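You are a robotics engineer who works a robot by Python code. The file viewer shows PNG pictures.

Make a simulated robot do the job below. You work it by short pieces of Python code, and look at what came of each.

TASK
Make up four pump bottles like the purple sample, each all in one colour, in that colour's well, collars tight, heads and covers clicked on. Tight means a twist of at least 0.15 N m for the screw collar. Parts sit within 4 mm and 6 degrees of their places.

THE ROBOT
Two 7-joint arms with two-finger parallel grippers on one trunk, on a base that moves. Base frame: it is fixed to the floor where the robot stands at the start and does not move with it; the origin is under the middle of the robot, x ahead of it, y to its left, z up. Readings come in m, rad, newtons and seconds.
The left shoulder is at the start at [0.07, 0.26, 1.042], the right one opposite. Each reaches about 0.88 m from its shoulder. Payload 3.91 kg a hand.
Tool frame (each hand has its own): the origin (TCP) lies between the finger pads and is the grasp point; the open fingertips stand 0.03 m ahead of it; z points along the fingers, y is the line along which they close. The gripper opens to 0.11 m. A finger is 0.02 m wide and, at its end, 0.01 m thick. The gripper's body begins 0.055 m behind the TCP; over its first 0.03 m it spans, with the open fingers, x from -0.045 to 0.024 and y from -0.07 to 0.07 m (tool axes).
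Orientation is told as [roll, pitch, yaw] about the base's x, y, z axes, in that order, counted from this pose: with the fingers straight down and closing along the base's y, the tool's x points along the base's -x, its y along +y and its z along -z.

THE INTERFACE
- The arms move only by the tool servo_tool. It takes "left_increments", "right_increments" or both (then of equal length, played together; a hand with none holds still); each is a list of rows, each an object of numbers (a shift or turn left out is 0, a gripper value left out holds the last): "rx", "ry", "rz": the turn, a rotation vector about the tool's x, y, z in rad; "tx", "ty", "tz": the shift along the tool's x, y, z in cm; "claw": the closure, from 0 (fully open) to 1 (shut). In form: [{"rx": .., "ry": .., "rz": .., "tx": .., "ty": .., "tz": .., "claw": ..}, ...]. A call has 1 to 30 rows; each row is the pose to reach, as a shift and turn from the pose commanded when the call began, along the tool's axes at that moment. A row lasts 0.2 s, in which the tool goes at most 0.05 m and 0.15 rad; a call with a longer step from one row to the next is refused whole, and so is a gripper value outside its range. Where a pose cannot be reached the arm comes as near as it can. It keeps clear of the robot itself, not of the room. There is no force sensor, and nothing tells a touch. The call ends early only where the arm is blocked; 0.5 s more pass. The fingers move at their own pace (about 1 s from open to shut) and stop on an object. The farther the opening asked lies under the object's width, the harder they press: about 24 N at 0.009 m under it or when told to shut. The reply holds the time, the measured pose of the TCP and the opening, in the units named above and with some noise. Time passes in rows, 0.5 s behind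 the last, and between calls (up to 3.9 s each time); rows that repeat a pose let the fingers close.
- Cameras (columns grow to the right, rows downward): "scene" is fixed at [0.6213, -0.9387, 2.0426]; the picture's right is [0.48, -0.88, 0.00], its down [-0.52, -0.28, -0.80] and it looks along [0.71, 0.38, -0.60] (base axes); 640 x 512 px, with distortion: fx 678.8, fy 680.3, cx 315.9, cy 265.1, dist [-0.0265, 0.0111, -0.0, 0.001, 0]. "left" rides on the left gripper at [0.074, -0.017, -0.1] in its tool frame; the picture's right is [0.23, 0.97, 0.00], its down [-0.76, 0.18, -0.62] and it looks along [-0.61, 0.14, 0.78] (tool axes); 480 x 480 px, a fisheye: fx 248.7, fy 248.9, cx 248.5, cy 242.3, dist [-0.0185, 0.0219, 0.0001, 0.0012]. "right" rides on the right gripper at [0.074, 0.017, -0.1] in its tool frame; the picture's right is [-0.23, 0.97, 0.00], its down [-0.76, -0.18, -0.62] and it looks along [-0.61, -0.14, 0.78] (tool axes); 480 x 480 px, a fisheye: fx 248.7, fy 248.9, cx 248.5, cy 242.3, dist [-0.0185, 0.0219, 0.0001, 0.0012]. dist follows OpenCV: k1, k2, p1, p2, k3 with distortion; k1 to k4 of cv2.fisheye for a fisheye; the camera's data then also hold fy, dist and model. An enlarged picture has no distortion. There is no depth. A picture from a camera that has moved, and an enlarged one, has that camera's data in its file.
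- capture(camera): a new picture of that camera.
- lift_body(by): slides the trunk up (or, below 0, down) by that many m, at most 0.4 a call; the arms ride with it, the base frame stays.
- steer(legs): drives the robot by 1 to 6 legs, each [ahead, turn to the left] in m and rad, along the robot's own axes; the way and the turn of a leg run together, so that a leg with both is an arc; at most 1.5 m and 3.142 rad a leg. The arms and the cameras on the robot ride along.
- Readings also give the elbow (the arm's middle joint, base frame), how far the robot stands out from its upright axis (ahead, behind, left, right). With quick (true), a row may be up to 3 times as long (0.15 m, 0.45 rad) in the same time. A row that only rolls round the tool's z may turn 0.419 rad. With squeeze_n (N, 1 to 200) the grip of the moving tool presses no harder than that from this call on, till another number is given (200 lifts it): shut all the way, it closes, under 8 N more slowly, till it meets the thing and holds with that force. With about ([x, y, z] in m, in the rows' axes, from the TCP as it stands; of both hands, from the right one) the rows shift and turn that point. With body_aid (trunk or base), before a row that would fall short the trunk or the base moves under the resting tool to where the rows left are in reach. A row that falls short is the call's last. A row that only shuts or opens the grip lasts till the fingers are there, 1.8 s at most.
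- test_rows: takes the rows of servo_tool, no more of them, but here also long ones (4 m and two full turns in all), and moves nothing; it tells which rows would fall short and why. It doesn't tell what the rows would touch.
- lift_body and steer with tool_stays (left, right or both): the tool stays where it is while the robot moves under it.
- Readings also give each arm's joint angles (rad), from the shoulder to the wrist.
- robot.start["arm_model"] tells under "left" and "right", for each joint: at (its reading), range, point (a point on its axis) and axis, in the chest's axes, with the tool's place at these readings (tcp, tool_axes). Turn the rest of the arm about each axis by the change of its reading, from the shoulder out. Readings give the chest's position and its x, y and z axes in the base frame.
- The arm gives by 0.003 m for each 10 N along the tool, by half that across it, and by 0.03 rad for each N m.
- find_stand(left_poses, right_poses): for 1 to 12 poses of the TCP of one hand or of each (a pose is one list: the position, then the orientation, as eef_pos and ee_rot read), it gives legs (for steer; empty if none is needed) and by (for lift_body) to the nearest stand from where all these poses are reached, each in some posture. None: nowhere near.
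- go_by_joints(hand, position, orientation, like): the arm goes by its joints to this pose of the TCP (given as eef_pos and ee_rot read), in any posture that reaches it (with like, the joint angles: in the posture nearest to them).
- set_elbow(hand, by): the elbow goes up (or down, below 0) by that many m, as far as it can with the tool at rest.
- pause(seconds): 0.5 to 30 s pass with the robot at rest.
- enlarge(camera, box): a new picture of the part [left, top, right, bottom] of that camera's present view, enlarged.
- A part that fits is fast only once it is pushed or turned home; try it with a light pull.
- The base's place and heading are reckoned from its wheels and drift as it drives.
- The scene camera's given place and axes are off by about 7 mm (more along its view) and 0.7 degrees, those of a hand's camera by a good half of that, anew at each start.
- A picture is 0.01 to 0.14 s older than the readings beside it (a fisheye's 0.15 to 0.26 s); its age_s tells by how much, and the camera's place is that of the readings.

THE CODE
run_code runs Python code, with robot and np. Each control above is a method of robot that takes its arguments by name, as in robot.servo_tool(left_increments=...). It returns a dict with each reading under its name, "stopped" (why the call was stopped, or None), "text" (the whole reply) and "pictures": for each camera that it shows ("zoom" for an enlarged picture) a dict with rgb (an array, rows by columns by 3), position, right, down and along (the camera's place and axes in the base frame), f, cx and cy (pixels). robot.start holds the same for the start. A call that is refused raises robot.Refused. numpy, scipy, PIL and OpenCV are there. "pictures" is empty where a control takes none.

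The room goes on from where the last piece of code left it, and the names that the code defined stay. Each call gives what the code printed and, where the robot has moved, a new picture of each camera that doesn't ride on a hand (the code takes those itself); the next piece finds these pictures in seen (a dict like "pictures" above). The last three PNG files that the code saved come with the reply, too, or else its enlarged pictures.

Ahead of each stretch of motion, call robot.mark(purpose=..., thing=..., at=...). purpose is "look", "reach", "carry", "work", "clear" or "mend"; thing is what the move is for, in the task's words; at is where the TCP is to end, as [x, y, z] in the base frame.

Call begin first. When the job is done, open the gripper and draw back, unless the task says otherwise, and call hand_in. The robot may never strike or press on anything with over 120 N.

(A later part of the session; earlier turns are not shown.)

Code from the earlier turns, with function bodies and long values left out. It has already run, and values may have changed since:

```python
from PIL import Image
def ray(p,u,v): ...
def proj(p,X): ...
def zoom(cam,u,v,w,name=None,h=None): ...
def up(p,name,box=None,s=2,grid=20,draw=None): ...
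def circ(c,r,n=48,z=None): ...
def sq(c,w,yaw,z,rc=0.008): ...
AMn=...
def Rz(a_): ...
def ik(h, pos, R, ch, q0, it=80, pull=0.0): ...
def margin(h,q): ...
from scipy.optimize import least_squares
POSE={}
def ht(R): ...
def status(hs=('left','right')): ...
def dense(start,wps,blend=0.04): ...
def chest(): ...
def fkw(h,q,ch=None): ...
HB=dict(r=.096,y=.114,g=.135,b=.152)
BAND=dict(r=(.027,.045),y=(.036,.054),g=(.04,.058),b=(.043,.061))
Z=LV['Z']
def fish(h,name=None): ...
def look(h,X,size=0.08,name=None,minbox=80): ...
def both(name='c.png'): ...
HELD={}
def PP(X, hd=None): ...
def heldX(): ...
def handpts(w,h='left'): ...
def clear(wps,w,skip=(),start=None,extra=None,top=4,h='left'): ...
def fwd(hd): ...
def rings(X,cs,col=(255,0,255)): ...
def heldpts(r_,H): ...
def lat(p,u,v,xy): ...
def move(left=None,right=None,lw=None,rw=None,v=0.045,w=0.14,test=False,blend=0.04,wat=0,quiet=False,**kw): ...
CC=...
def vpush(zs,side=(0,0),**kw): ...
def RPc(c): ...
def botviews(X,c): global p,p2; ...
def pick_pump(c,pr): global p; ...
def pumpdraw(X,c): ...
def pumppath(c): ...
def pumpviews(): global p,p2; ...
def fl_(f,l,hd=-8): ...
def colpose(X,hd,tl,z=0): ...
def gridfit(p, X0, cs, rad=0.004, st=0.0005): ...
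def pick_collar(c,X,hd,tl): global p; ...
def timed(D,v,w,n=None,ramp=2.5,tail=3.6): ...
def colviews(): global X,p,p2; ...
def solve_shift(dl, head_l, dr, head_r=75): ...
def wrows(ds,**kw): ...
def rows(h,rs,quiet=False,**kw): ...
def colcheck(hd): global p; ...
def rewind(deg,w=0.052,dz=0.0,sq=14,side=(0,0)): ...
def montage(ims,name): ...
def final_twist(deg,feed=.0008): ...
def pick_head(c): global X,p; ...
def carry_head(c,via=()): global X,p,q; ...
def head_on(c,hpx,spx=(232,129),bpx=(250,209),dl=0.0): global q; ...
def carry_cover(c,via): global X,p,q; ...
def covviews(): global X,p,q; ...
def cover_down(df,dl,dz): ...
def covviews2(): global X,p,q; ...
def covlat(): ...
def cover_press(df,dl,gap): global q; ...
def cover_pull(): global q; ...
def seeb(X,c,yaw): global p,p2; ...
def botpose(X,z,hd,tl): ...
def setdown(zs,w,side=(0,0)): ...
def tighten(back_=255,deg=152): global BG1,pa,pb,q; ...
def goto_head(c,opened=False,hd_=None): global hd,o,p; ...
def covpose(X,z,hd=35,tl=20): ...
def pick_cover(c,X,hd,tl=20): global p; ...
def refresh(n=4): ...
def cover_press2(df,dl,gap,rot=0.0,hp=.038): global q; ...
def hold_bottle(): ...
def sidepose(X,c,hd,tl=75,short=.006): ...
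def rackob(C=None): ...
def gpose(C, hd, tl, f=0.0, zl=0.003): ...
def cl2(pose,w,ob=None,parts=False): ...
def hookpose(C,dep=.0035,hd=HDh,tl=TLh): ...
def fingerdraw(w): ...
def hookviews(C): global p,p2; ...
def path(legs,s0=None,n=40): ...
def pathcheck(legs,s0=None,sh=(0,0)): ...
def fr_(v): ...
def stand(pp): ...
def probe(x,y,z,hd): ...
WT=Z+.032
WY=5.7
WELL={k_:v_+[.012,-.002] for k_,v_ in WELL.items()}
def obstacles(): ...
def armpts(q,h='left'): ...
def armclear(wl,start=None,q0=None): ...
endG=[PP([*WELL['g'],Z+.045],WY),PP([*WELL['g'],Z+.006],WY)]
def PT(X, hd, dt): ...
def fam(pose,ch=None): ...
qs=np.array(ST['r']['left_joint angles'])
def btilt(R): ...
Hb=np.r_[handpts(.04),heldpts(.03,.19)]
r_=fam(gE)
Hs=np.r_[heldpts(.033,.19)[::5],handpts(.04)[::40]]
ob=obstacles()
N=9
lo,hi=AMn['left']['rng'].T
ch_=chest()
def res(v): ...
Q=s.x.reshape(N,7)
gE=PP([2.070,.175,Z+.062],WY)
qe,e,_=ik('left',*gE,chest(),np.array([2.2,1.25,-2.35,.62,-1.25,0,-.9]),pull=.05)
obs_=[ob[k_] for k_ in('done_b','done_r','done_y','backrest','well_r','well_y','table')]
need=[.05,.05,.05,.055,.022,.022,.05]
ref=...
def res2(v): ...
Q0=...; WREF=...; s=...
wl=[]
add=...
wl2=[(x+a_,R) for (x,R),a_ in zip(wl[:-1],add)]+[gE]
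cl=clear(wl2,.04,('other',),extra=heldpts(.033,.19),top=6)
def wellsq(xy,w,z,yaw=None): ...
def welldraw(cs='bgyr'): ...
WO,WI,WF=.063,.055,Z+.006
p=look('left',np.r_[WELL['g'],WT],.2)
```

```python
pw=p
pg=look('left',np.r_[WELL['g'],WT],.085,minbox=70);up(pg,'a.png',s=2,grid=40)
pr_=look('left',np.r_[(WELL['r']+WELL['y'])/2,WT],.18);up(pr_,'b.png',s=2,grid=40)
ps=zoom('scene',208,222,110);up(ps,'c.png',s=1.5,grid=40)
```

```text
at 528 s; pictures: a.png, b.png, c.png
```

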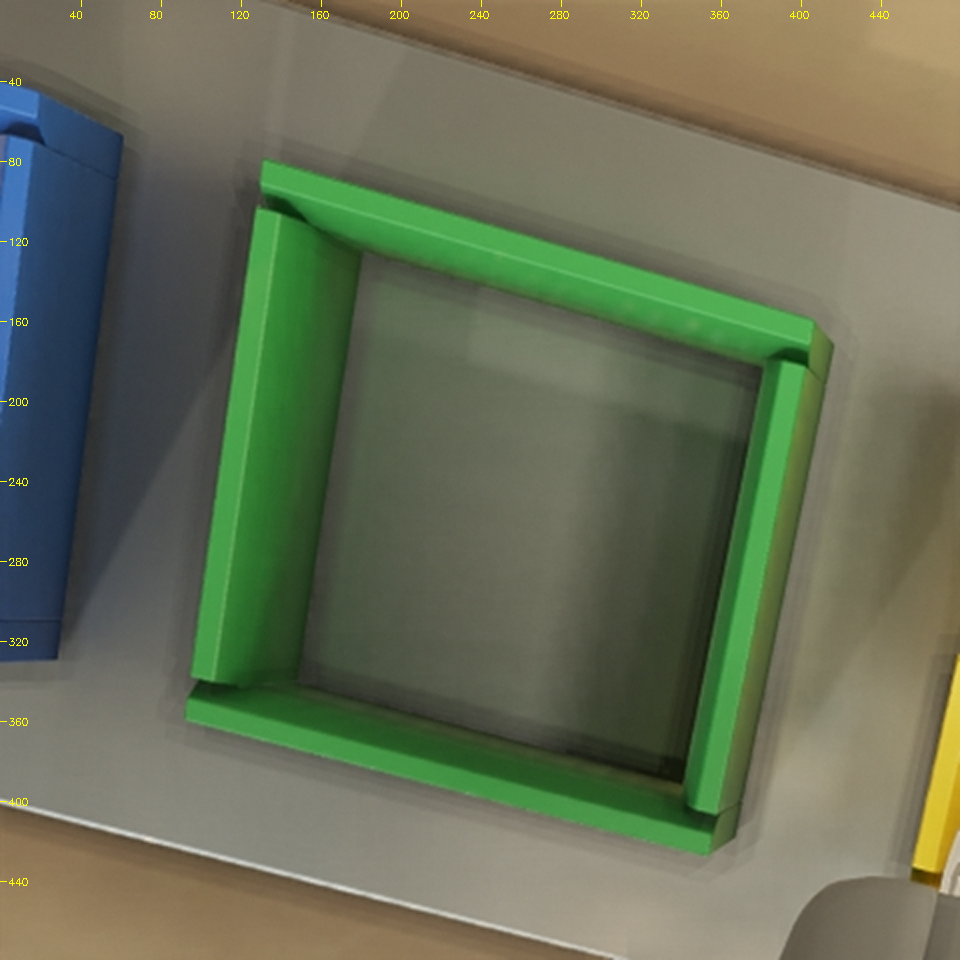

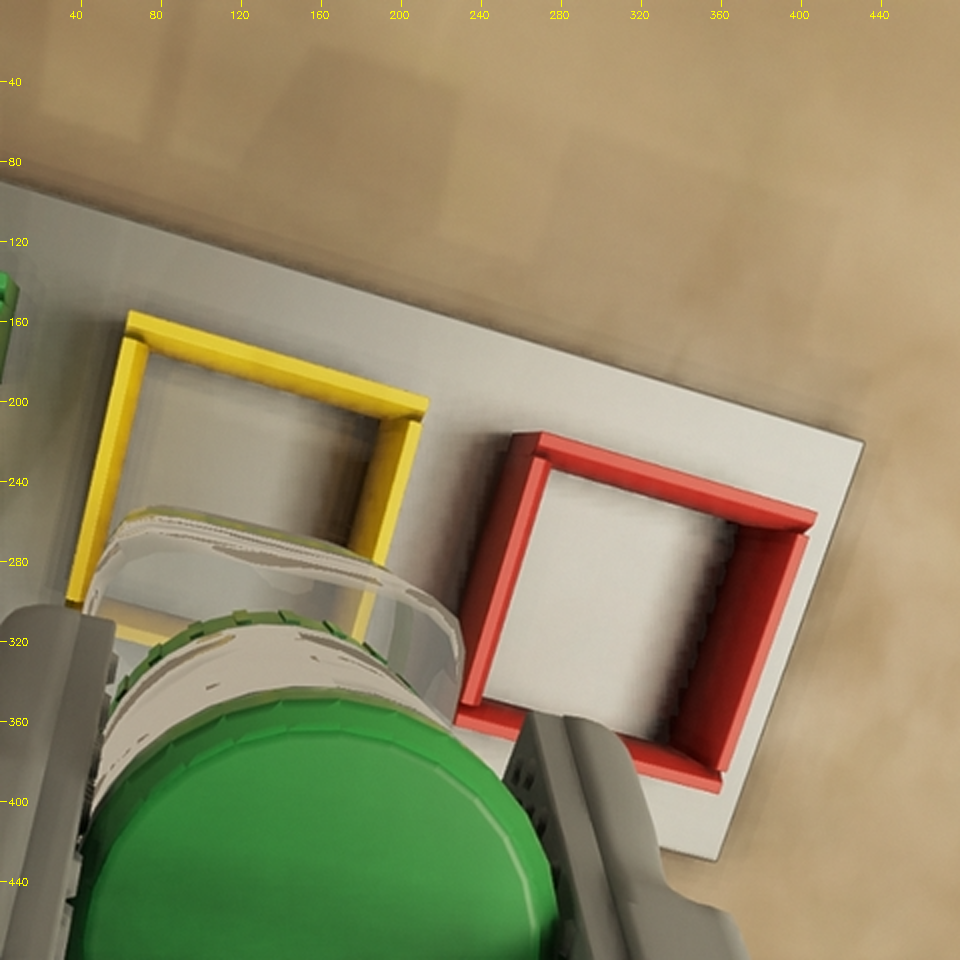

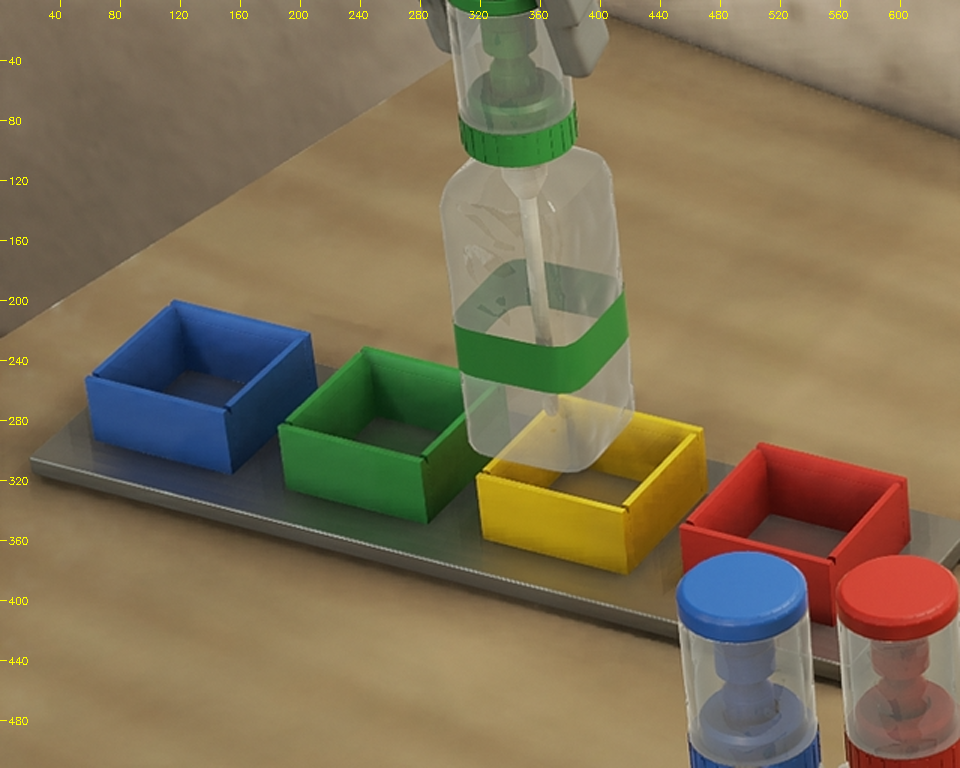

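```python
IDX=dict(b=-1,g=0,y=1,r=2)
# (picture, well, far +1/near -1, left +1/right -1, kind, u, v)
PTS=[(pg,'g',1,1,'ot',131,80),(pg,'g',1,-1,'ot',406,159),(pg,'g',-1,-1,'ot',354,427),(pg,'g',-1,1,'ot',93,360),(pg,'g',1,-1,'ob',416,173),(pg,'g',-1,-1,'ob',367,418),(pg,'g',1,1,'if',180,126),(pg,'g',-1,1,'if',149,340),
(pw,'b',1,1,'ot',33,148),(pw,'b',1,-1,'ot',172,188),(pw,'b',-1,-1,'ot',157,319),(pw,'b',-1,1,'ot',26,286),(pw,'b',1,-1,'ob',191,198),
(pr_,'y',1,1,'ot',64,155),(pr_,'y',1,-1,'ot',214,199),(pr_,'r',1,1,'ot',270,216),(pr_,'r',1,-1,'ot',408,256),(pr_,'r',-1,-1,'ot',360,396),(pr_,'r',-1,1,'ot',227,362),(pr_,'r',1,1,'ob',256,217),(pr_,'r',1,-1,'if',367,261),(pr_,'r',-1,-1,'if',335,374)]
PSC=[(ps,'g',-1,1,'ot',185,282),(ps,'g',-1,-1,'ot',285,305),(ps,'g',1,1,'ot',243,231),(ps,'g',-1,-1,'ob',285,348),(ps,'g',-1,1,'ob',189,325),(ps,'b',-1,1,'ot',57,250),(ps,'b',-1,-1,'ot',154,273),(ps,'b',1,-1,'ot',207,222),(ps,'b',1,1,'ot',116,200),(ps,'b',-1,-1,'ob',154,315),(ps,'b',-1,1,'ob',62,293),
(ps,'y',-1,1,'ot',318,315),(ps,'y',-1,-1,'ot',419,340),(ps,'y',1,-1,'ot',469,286),(ps,'y',-1,-1,'ob',418,382),(ps,'y',-1,1,'ob',322,359),(ps,'r',-1,1,'ot',454,349),(ps,'r',-1,-1,'ot',556,374),(ps,'r',1,-1,'ot',604,319),(ps,'r',1,1,'ot',506,295)]
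def wpt(v,c_,a_,b_,kind,sc=False):
    cx,cy,yw=(v[8],v[9],v[10]) if sc else v[:3];w_=v[5] if kind=='if' else v[4];z_=v[7]+(v[6] if kind=='ot' else 0)
    return np.r_[np.array([cx,cy])-IDX[c_]*v[3]*fwd(yw+90)+a_*w_/2*fwd(yw)+b_*w_/2*fwd(yw+90),z_]
def rw_(v): return np.concatenate([proj(t[0],wpt(v,*t[1:5]))-t[5:] for t in PTS]+[proj(t[0],wpt(v,*t[1:5],sc=True))-t[5:] for t in PSC]+[[(v[7]-Z-.007)/.003]])
s=least_squares(rw_,[*WELL['g'],3,.084,.063,.055,.028,Z+.006,2.07,.28,5.7],x_scale=[.001,.001,1,.001,.001,.001,.001,.001,.001,.001,1]);VW=s.x;print(VW.round(4),VW[7]-Z,np.abs(s.fun).max(),np.std(s.fun))
WY=VW[2];WO,WI,WF=VW[4],VW[5],VW[7];WT=WF+VW[6];WELL={k_:VW[:2]-i*VW[3]*fwd(WY+90) for k_,i in IDX.items()};print(WELL)
X=heldX();hd_=ht(POSE['left'][1])[0];print(X,hd_)
def n2s(P):
    P=np.atleast_2d(np.array(P,float)).copy();P[:,:2]=(P[:,:2]-VW[:2])@Rz(np.radians(VW[10]-VW[2]))[:2,:2].T+VW[8:10];return P
def bdraw(X,c_,yaw,f_=lambda P:P): return [(f_(sq(X[:2],.0505,yaw,X[2]+z_,.008)),col_) for z_,col_ in[(.002,(0,255,255)),(BAND[c_][0],(255,0,255)),(BAND[c_][1],(255,0,255))]]+[(f_(circ(X+[0,0,HB[c_]+.003],.0205)),(255,0,255))]
up(ps,'c.png',box=[160,0,520,400],s=2.5,grid=40,draw=bdraw(X,'g',hd_,n2s)+[(n2s(a_),b_) for a_,b_ in welldraw('gy')])
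p=look('left',X+[0,0,.06],.1);up(p,'a.png',s=2,grid=40,draw=bdraw(X,'g',hd_)+welldraw('y'))
```

```text
[2.0906 0.2614 2.8138 0.0844 0.0606 0.051  0.0275 0.8129 2.0603 0.2774 5.5774] 0.014173462025108718 4.611658078099822 1.3277980069597461
{'b': array([2.0865, 0.3457]), 'g': array([2.0906, 0.2614]), 'y': array([2.0948, 0.1771]), 'r': array([2.0989, 0.0927])}
[2.0692 0.1736 0.8612] 5.68
at 528 s; pictures: c.png, a.png
```

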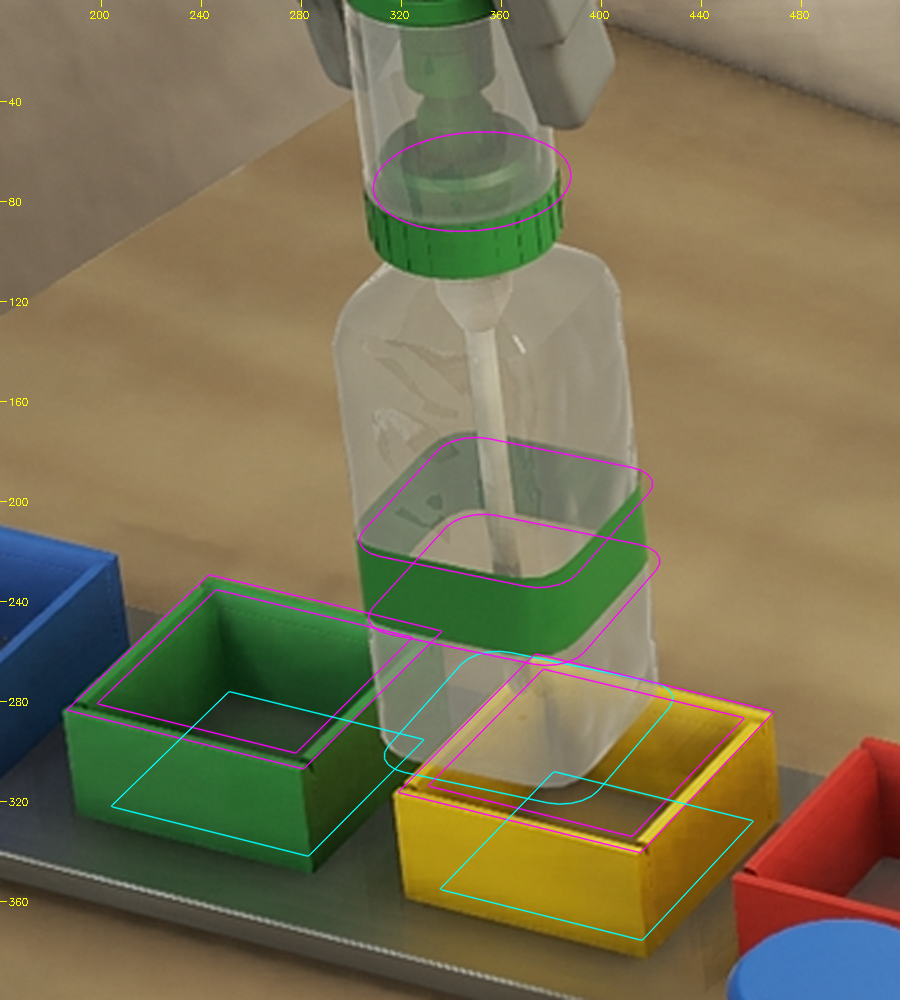

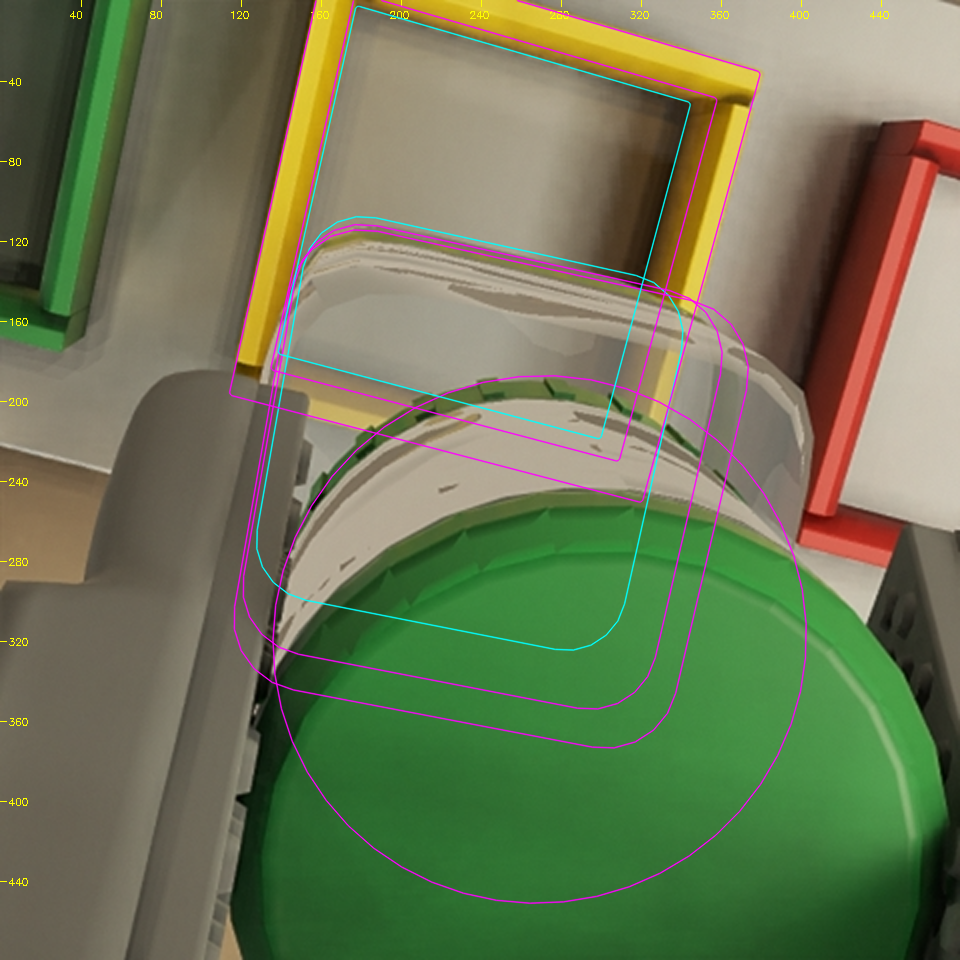

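```python
def rw2(v):
    v=v.copy();v[7]=Z+.0075;return np.concatenate([proj(t[0],wpt(v,*t[1:5]))-t[5:] for t in PTS]+[[(v[6]-.028)/.001]]+[(v[7:]-np.r_[Z+.0075,VW[8:]])])
s=least_squares(rw2,VW,x_scale=[.001,.001,1,.001,.001,.001,.001,.001,.001,.001,1]);V2=s.x.copy();V2[7]=Z+.0075;print(V2.round(4))
WY=V2[2];WO,WI,WF=V2[4],V2[5],V2[7];WT=WF+V2[6];WELL={k_:V2[:2]-i*V2[3]*fwd(WY+90) for k_,i in IDX.items()}
g=PP([*(WELL['g']+.0008*fwd(WY)),Z+.047],WY);robot.mark(purpose='carry',thing='green pump bottle',at=list(g[0]))
move(left=[PP([*(WELL['g']+[-.004,-.02]),Z+.058],WY),g],v=.03,blend=.015)
X=heldX();hd_=ht(POSE['left'][1])[0];print(X,hd_,WELL['g'])
p=look('left',np.r_[WELL['g'],WT],.24);up(p,'a.png',s=2,grid=40,draw=welldraw('byg'))
p2=look('left',np.r_[WELL['g']+.02*fwd(WY),WT],.1);up(p2,'b.png',s=2,grid=40,draw=bdraw(X,'g',hd_)[:1]+welldraw('g'))
ps2=zoom('scene',208,222,110);up(ps2,'c.png',box=[100,60,440,400],s=2.7,grid=40)
```

```text
[2.0905 0.2626 2.8149 0.0861 0.0617 0.0519 0.0279 0.8062 2.0603 0.2774 5.5774]
left n 7 err mm [ 1.2 -0.4  1.5] deg [-0.11 -0.07  0.16]
left [2.0898 0.2621 1.0331] head/tilt/lean 2.97 20.3 0.11 w 0.0385 q [2.15, 1.4, -2.17, 0.59, -1.33, -0.1, -1.05] elb [1.78, 0.34, 1.27]
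[2.0927 0.2619 0.8472] 2.97 [2.0905 0.2626]
at 529 s; pictures: scene, a.png, b.png, c.png
```

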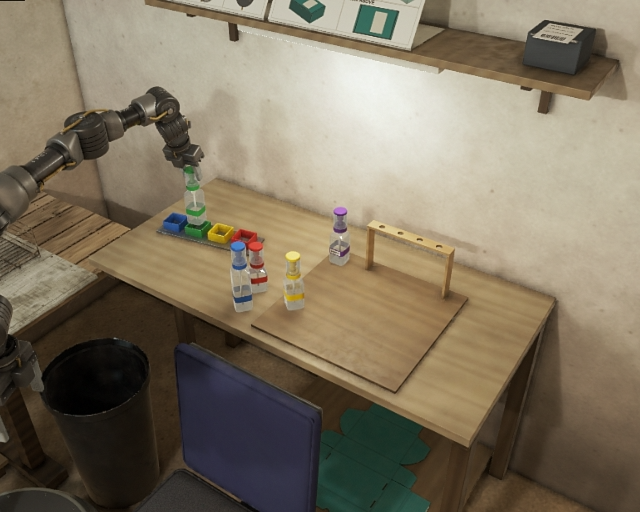

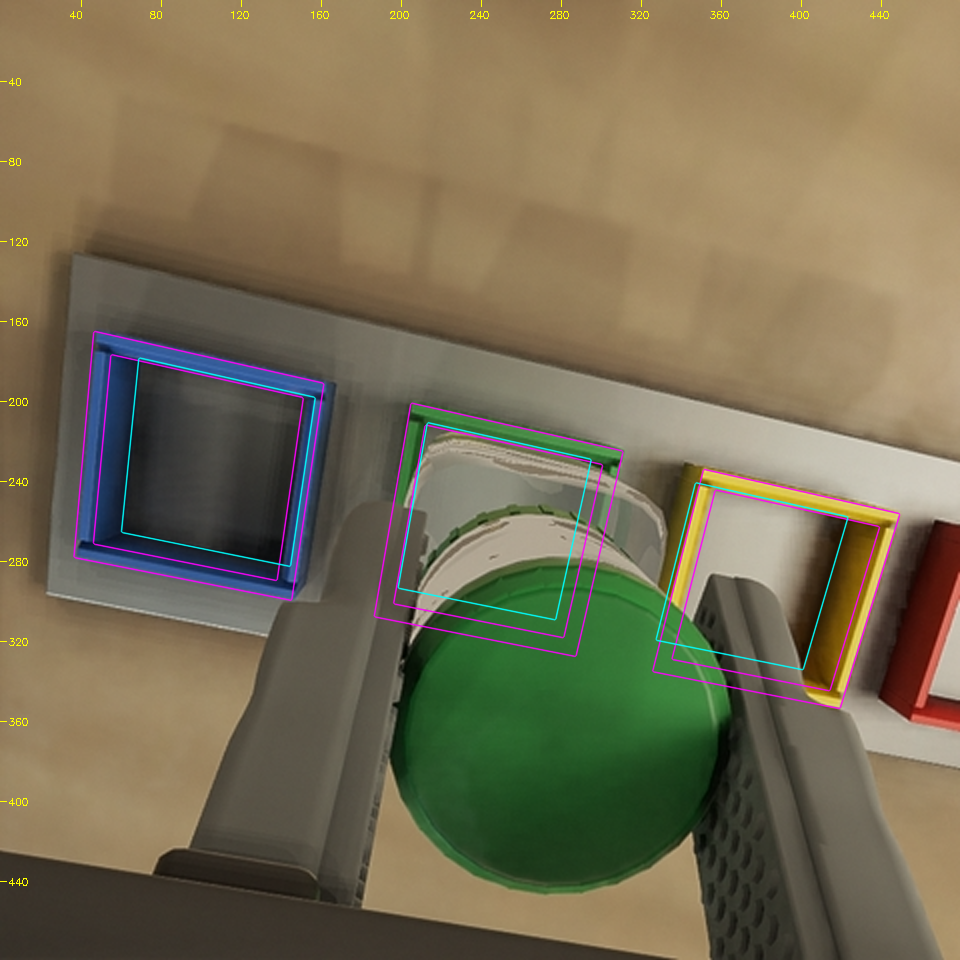

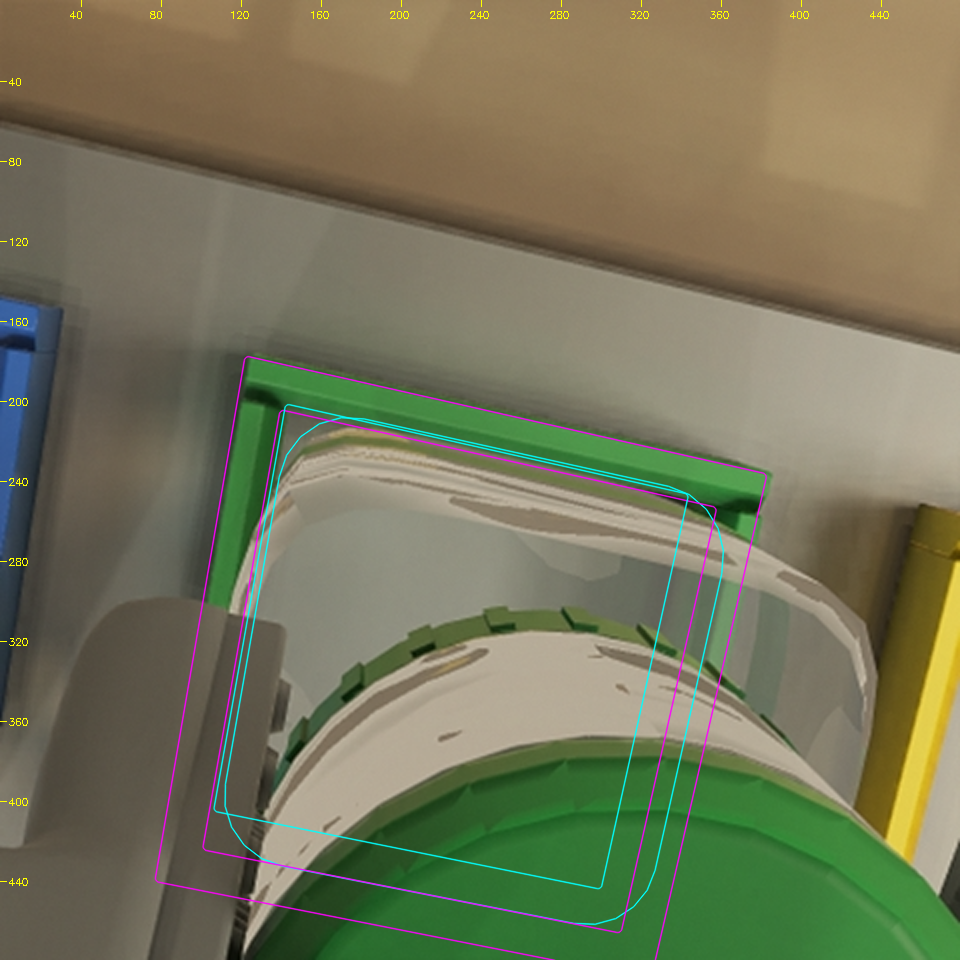

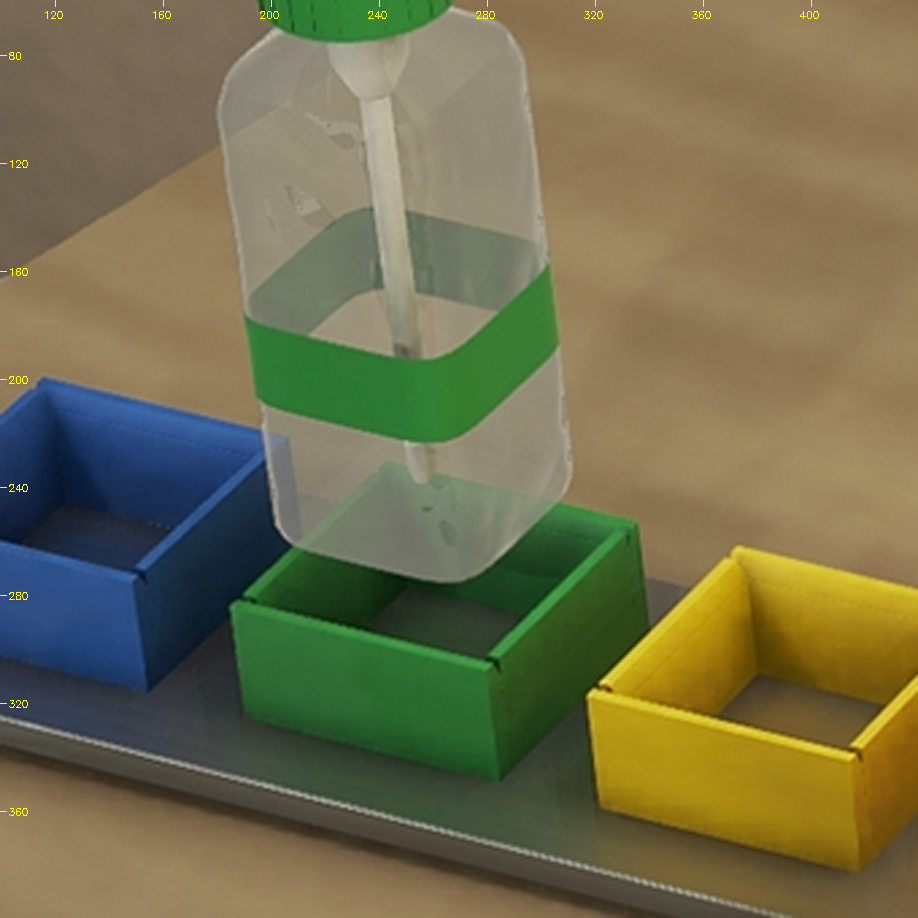

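```python
def scene_lat(ps_,c_,band,wellpx):
    xy=n2s(np.r_[WELL[c_],0])[0,:2]
    w_=[lat(ps_,*u,xy) for u in wellpx];b_=[lat(ps_,*u,xy) for u in band]
    print('well',w_,'bottle',b_);m0=np.mean([a[0] for a in w_])
    return [round((b_[i][0]+b_[i+1][0])/2-m0,2) for i in range(0,len(b_),2)]
print(scene_lat(ps2,'g',[(201,250),(311,230),(194,207),(306,187),(190,177),(303,157),(180.5,100),(293.5,80)],[(185,282),(336,253)]))
o_,d_=ray(ps2,260,265);print('view heading',np.degrees(np.arctan2(d_[1],d_[0])))
```

```text
well [(-41.8, 0.8367), (42.7, 0.8448)] bottle [(-30.8, 0.8562), (30.4, 0.8614), (-31.4, 0.8844), (30.4, 0.8895), (-31.4, 0.9038), (30.6, 0.9088), (-31.0, 0.9525), (30.2, 0.9576)]
[-0.65, -0.95, -0.85, -0.85]
view heading 40.2253370007197
at 529 s; pictures: none, as the robot has not moved
```

```python
d=fl_(-1.0,-.8,WY);robot.mark(purpose='carry',thing='green pump bottle',at=list(POSE['left'][0]+d-[0,0,.040]))
z0=POSE['left'][0][2]
wrows([d*.8-[0,0,.002],d-[0,0,.007],d-[0,0,.012],d-[0,0,.016],d-[0,0,.019],d-[0,0,.0205]]);print(z0-POSE['left'][0][2],heldX())
X=heldX();p2=look('left',np.r_[WELL['g']+.02*fwd(WY),WT],.1);up(p2,'b.png',s=1.5,grid=40,draw=bdraw(X,'g',hd_)[:1]+welldraw('g'))
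ps2=zoom('scene',208,222,110);up(ps2,'c.png',box=[100,60,440,400],s=2.7,grid=40)
```

```text
left [2.0884 0.2627 1.0102] head/tilt/lean 3.02 20.29 0.12 w 0.0385 q [2.07, 1.42, -2.16, 0.64, -1.28, -0.07, -1.0] elb [1.78, 0.35, 1.26]
right [ 1.0963 -0.0653  1.1315] head/tilt/lean 105.05 0.07 -0.08 w 0.1099 q [2.2, 0.4, -1.71, 2.32, -1.24, 0.5, -2.75] elb [0.86, -0.12, 1.44]
0.022890427861394613 [2.0912 0.2624 0.8243]
at 531 s; pictures: scene, b.png, c.png
```

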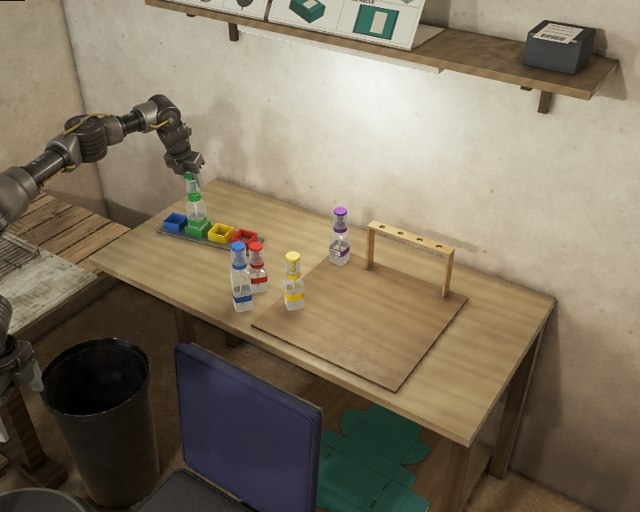

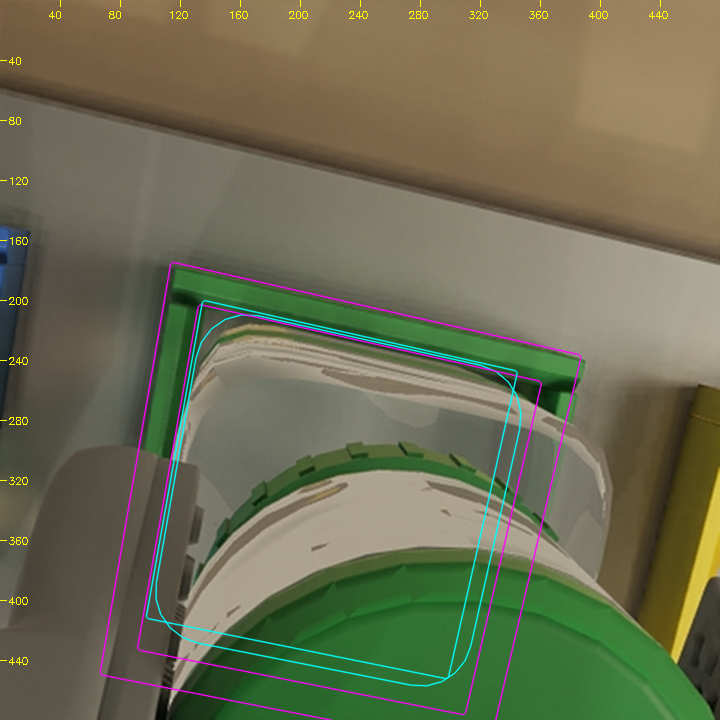

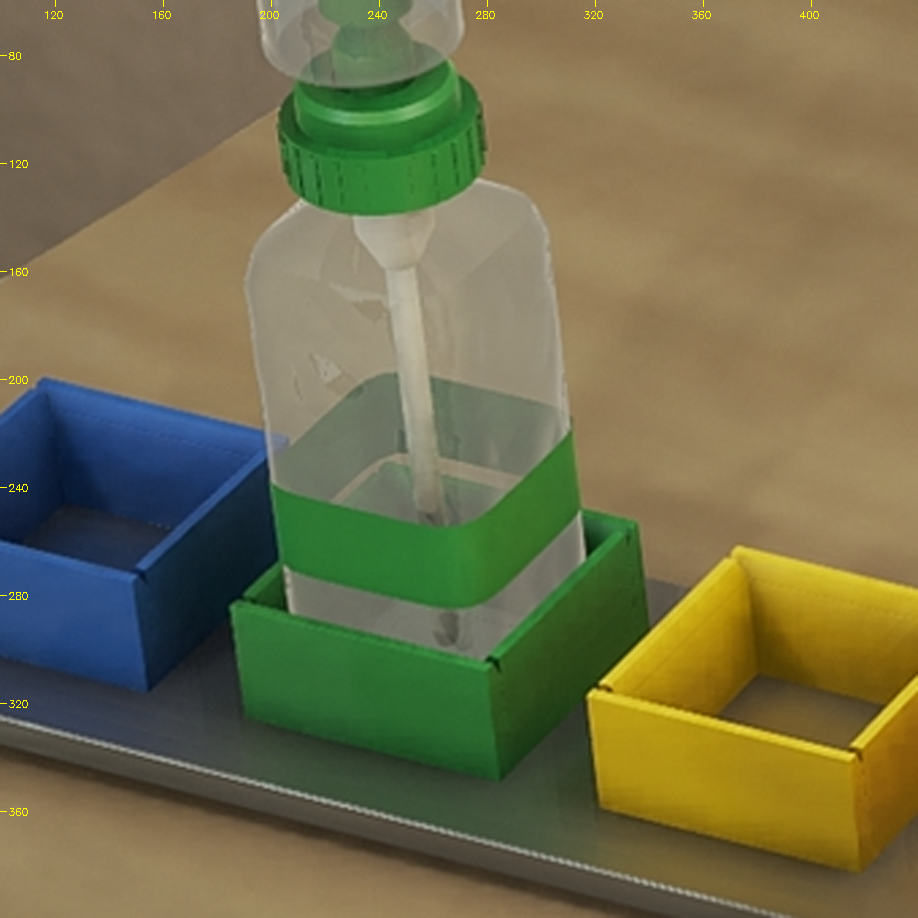

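```python
ps2=zoom('scene',195,195,107);up(ps2,'c.png',box=[180,20,460,400],s=2.6,grid=20)
NT=WF+HB['g'];c='g'
p=look('left',np.r_[WELL['g']+.008*fwd(WY),NT+.01],.06)
Xc_=heldX()+[0,0,HB['g']+.003];print(Xc_)
up(p,'a.png',s=2,grid=40,draw=rings(Xc_,CC+[(.0199,0)])+rings([*WELL['g'],NT],[(.0212,.0015)],(0,255,255)))
p2=look('left',np.r_[WELL['g'],NT+.04],.1);up(p2,'b.png',s=2,grid=40,draw=rings(Xc_,CC+[(.0199,0)]))
```

```text
[2.0912 0.2624 0.9628]
at 531 s; pictures: c.png, a.png, b.png
```

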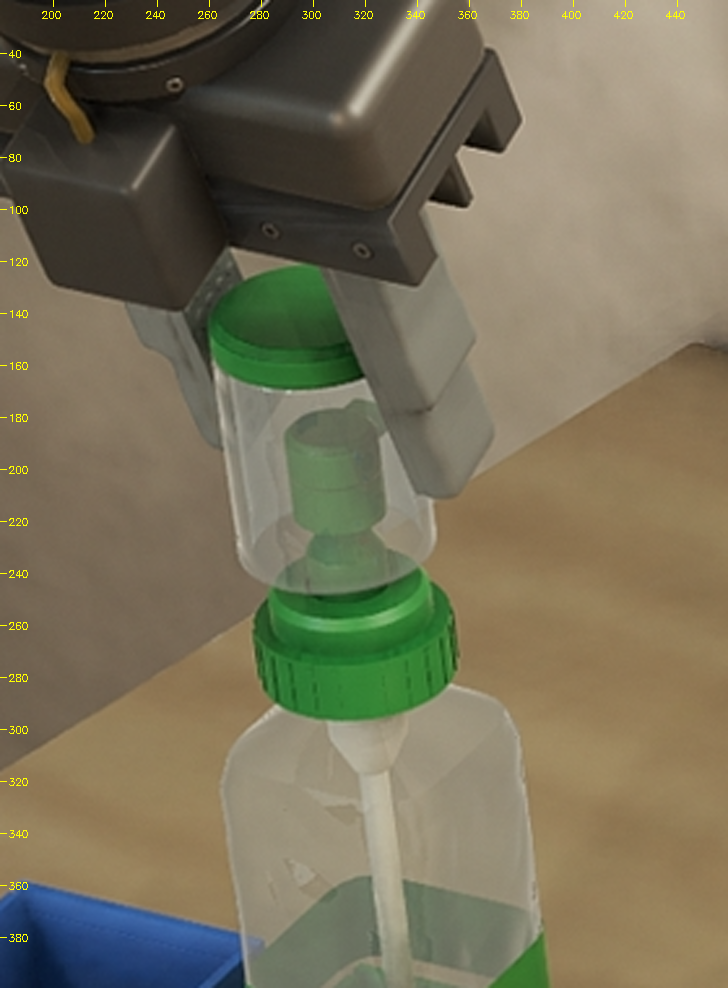

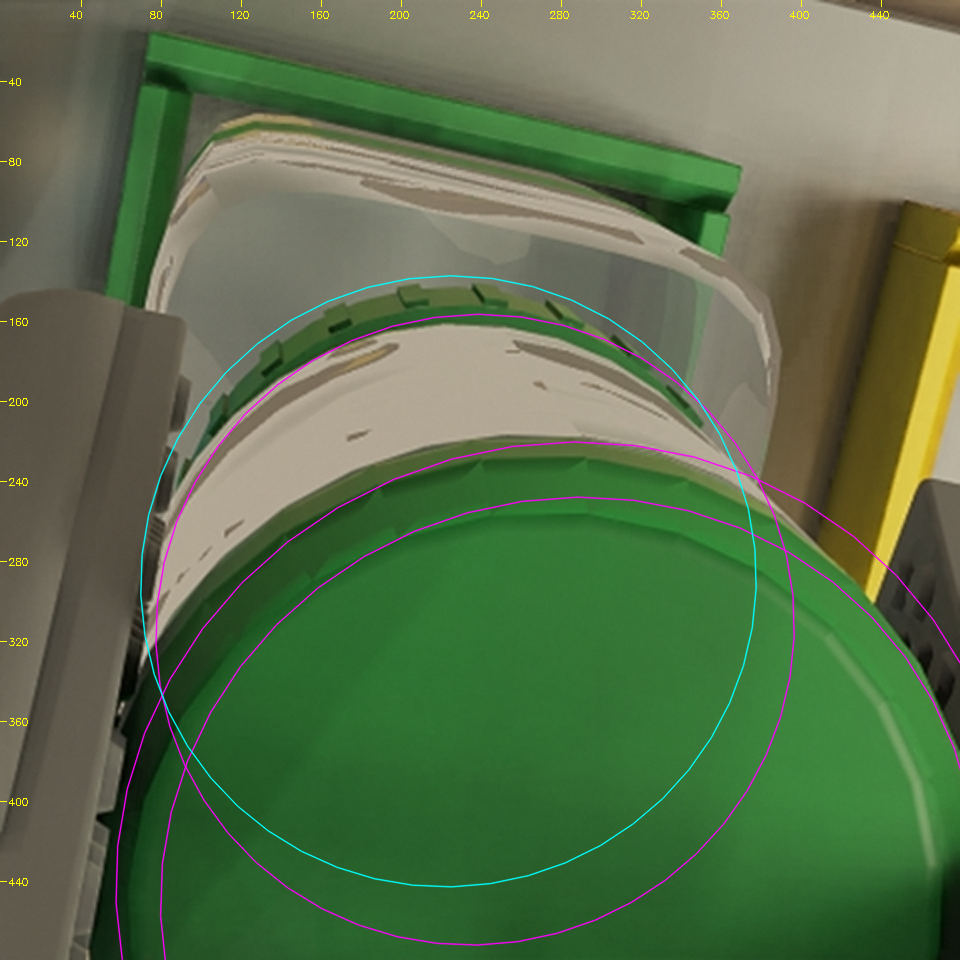

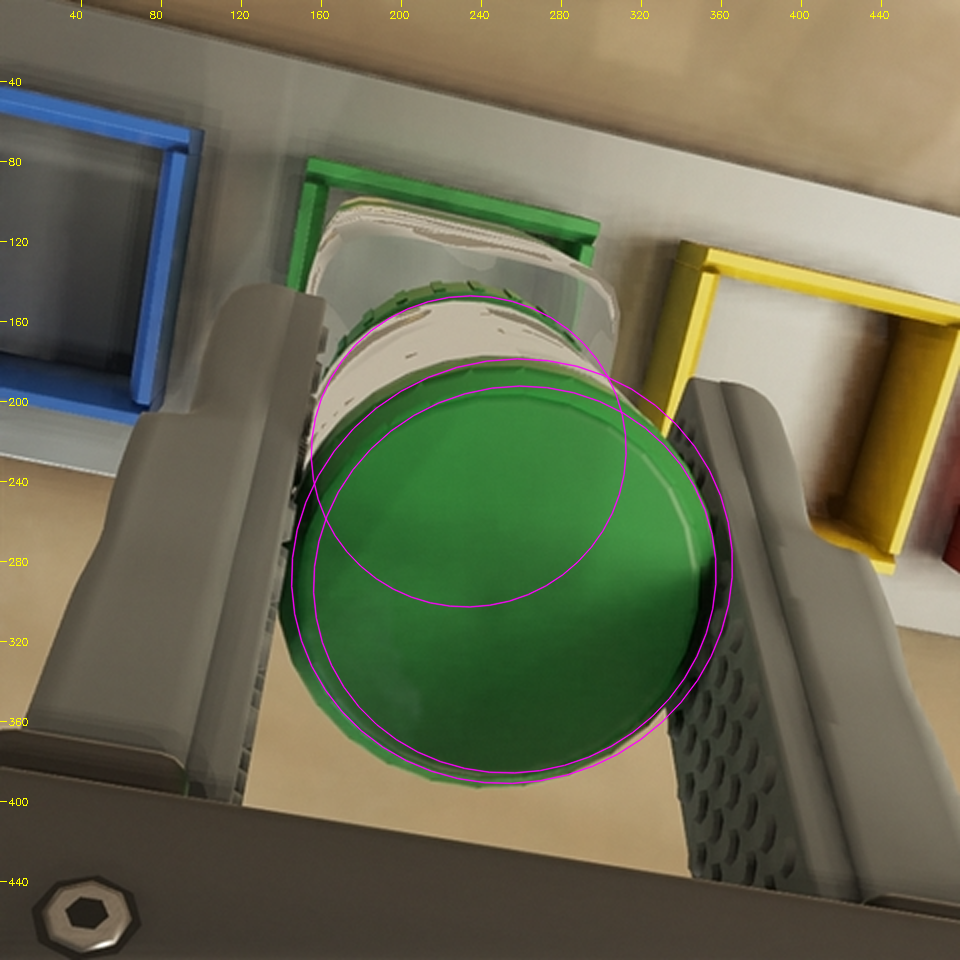

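```python
import inspect
status()
```

```text
left [2.0884 0.2627 1.0102] head/tilt/lean 3.02 20.29 0.12 w 0.0385 q [2.07, 1.42, -2.16, 0.64, -1.28, -0.07, -1.0] elb [1.78, 0.35, 1.26]
right [ 1.0963 -0.0653  1.1315] head/tilt/lean 105.05 0.07 -0.08 w 0.1099 q [2.2, 0.4, -1.71, 2.32, -1.24, 0.5, -2.75] elb [0.86, -0.12, 1.44]
at 531 s; pictures: none, as the robot has not moved
```

```python
print(c,HELD,heldX(),WELL)
ps=zoom('scene',208,222,110,'a.png')
p=fish('left','b.png') if 'name' in inspect.signature(fish).parameters else fish('left')
z=look('left',np.r_[WELL['g'],0.96],0.10,'c.png')
```

```text
g {'off': array([-0.0618,  0.    ,  0.1753]), 'R': array([[ 0.907 , -0.2561,  0.3344],
       [-0.2403, -0.9666, -0.0886],
       [ 0.346 ,  0.    , -0.9383]]), 'hd': -14.84} [2.0912 0.2624 0.8243] {'b': array([2.0862, 0.3486]), 'g': array([2.0905, 0.2626]), 'y': array([2.0947, 0.1767]), 'r': array([2.0989, 0.0907])}
at 531 s; pictures: a.png, b.png, c.png
```

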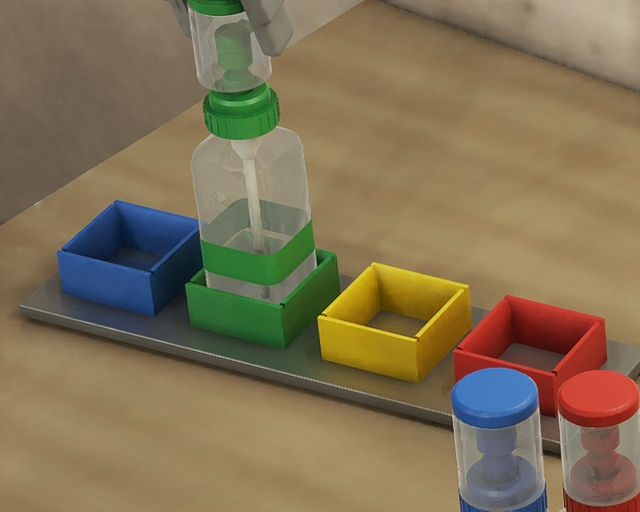

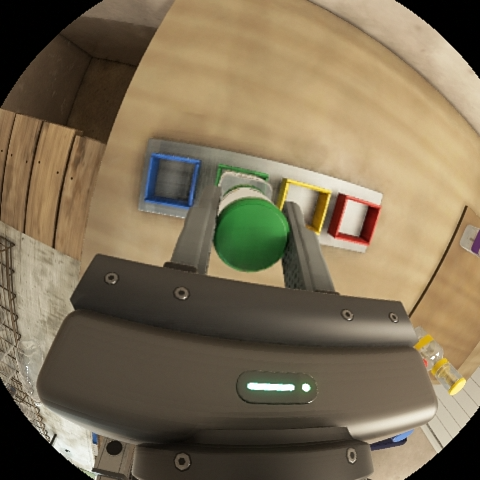

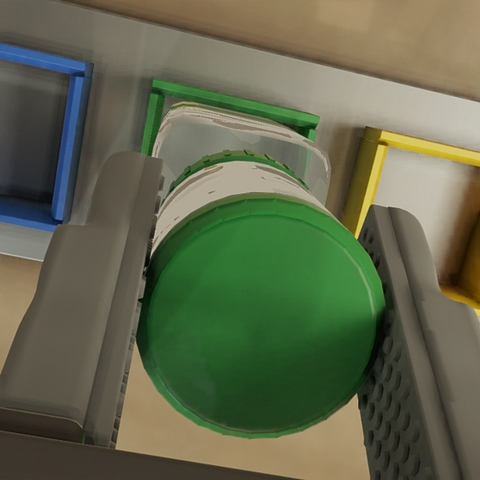

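```python
ps2=zoom('scene',194,192,54,'a.png')
print(ps2['rgb'].shape)
Image.fromarray(ps2['rgb']).resize((1280,1024),Image.LANCZOS).save('a.png')
```

```text
(512, 640, 3)
at 531 s; pictures: a.png
```

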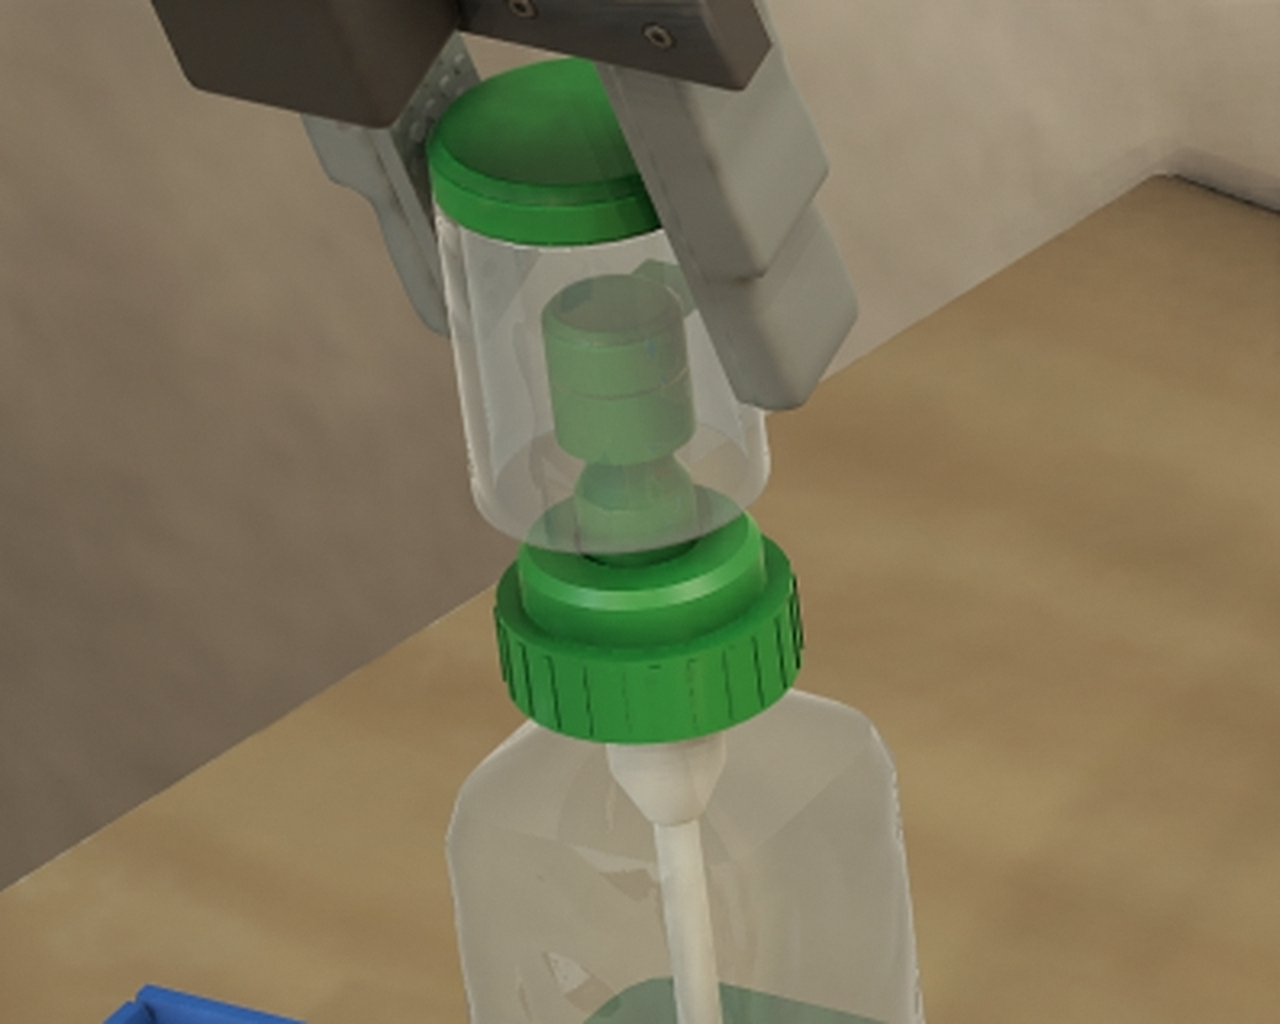

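```python
xy=n2s(np.r_[WELL['g'],0])[0,:2]
for nm,a,b in [('cover rim',(472,500),(770,462)),('cover mid',(455,385),(763,410)),('step',(521,570),(764,543)),('collar',(495,615),(802,585)),('head',(543,330),(686,315)),('body',(447,850),(898,790))]:
    A=lat(ps2,a[0]/2,a[1]/2,xy);B=lat(ps2,b[0]/2,b[1]/2,xy);print(nm,A,B,'mid',round((A[0]+B[0])/2,2),'w',round(B[0]-A[0],1))
print(lat(ps2,428/2,155/2,xy))
```

```text
cover rim (-20.8, 0.964) (19.2, 0.9652) mid -0.8 w 40.0
cover mid (-21.0, 0.9818) (19.1, 0.9732) mid -0.95 w 40.1
step (-15.5, 0.9525) (17.1, 0.9528) mid 0.8 w 32.6
collar (-19.7, 0.946) (21.5, 0.9457) mid 0.9 w 41.2
head (-8.6, 0.9887) (10.4, 0.9888) mid 0.9 w 19.0
body (-30.2, 0.9103) (31.2, 0.9122) mid 0.5 w 61.4
(-20.6, 1.0167)
at 531 s; pictures: none, as the robot has not moved
```

```python
d=fl_(0.5,-1.6,WY)
robot.mark(purpose='mend',thing='green cover',at=(POSE['left'][0]+d+[0,0,-.0235]).tolist())
wrows([d*.6+[0,0,-.003],d+[0,0,-.008]])
ps2=zoom('scene',194,192,54)
Image.fromarray(ps2['rgb']).resize((1280,1024),Image.LANCZOS).save('a.png')
fish('left');z=look('left',np.r_[WELL['g'],0.96],0.08,'c.png')
```

```text
left [2.0899 0.2596 1.0027] head/tilt/lean 3.06 20.27 0.09 w 0.0385 q [2.03, 1.41, -2.16, 0.64, -1.25, -0.04, -0.98] elb [1.78, 0.34, 1.26]
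right [ 1.0964 -0.0653  1.1315] head/tilt/lean 105.05 0.07 -0.09 w 0.1099 q [2.2, 0.4, -1.71, 2.32, -1.24, 0.5, -2.75] elb [0.86, -0.12, 1.44]
at 532 s; pictures: scene, a.png, c.png
```

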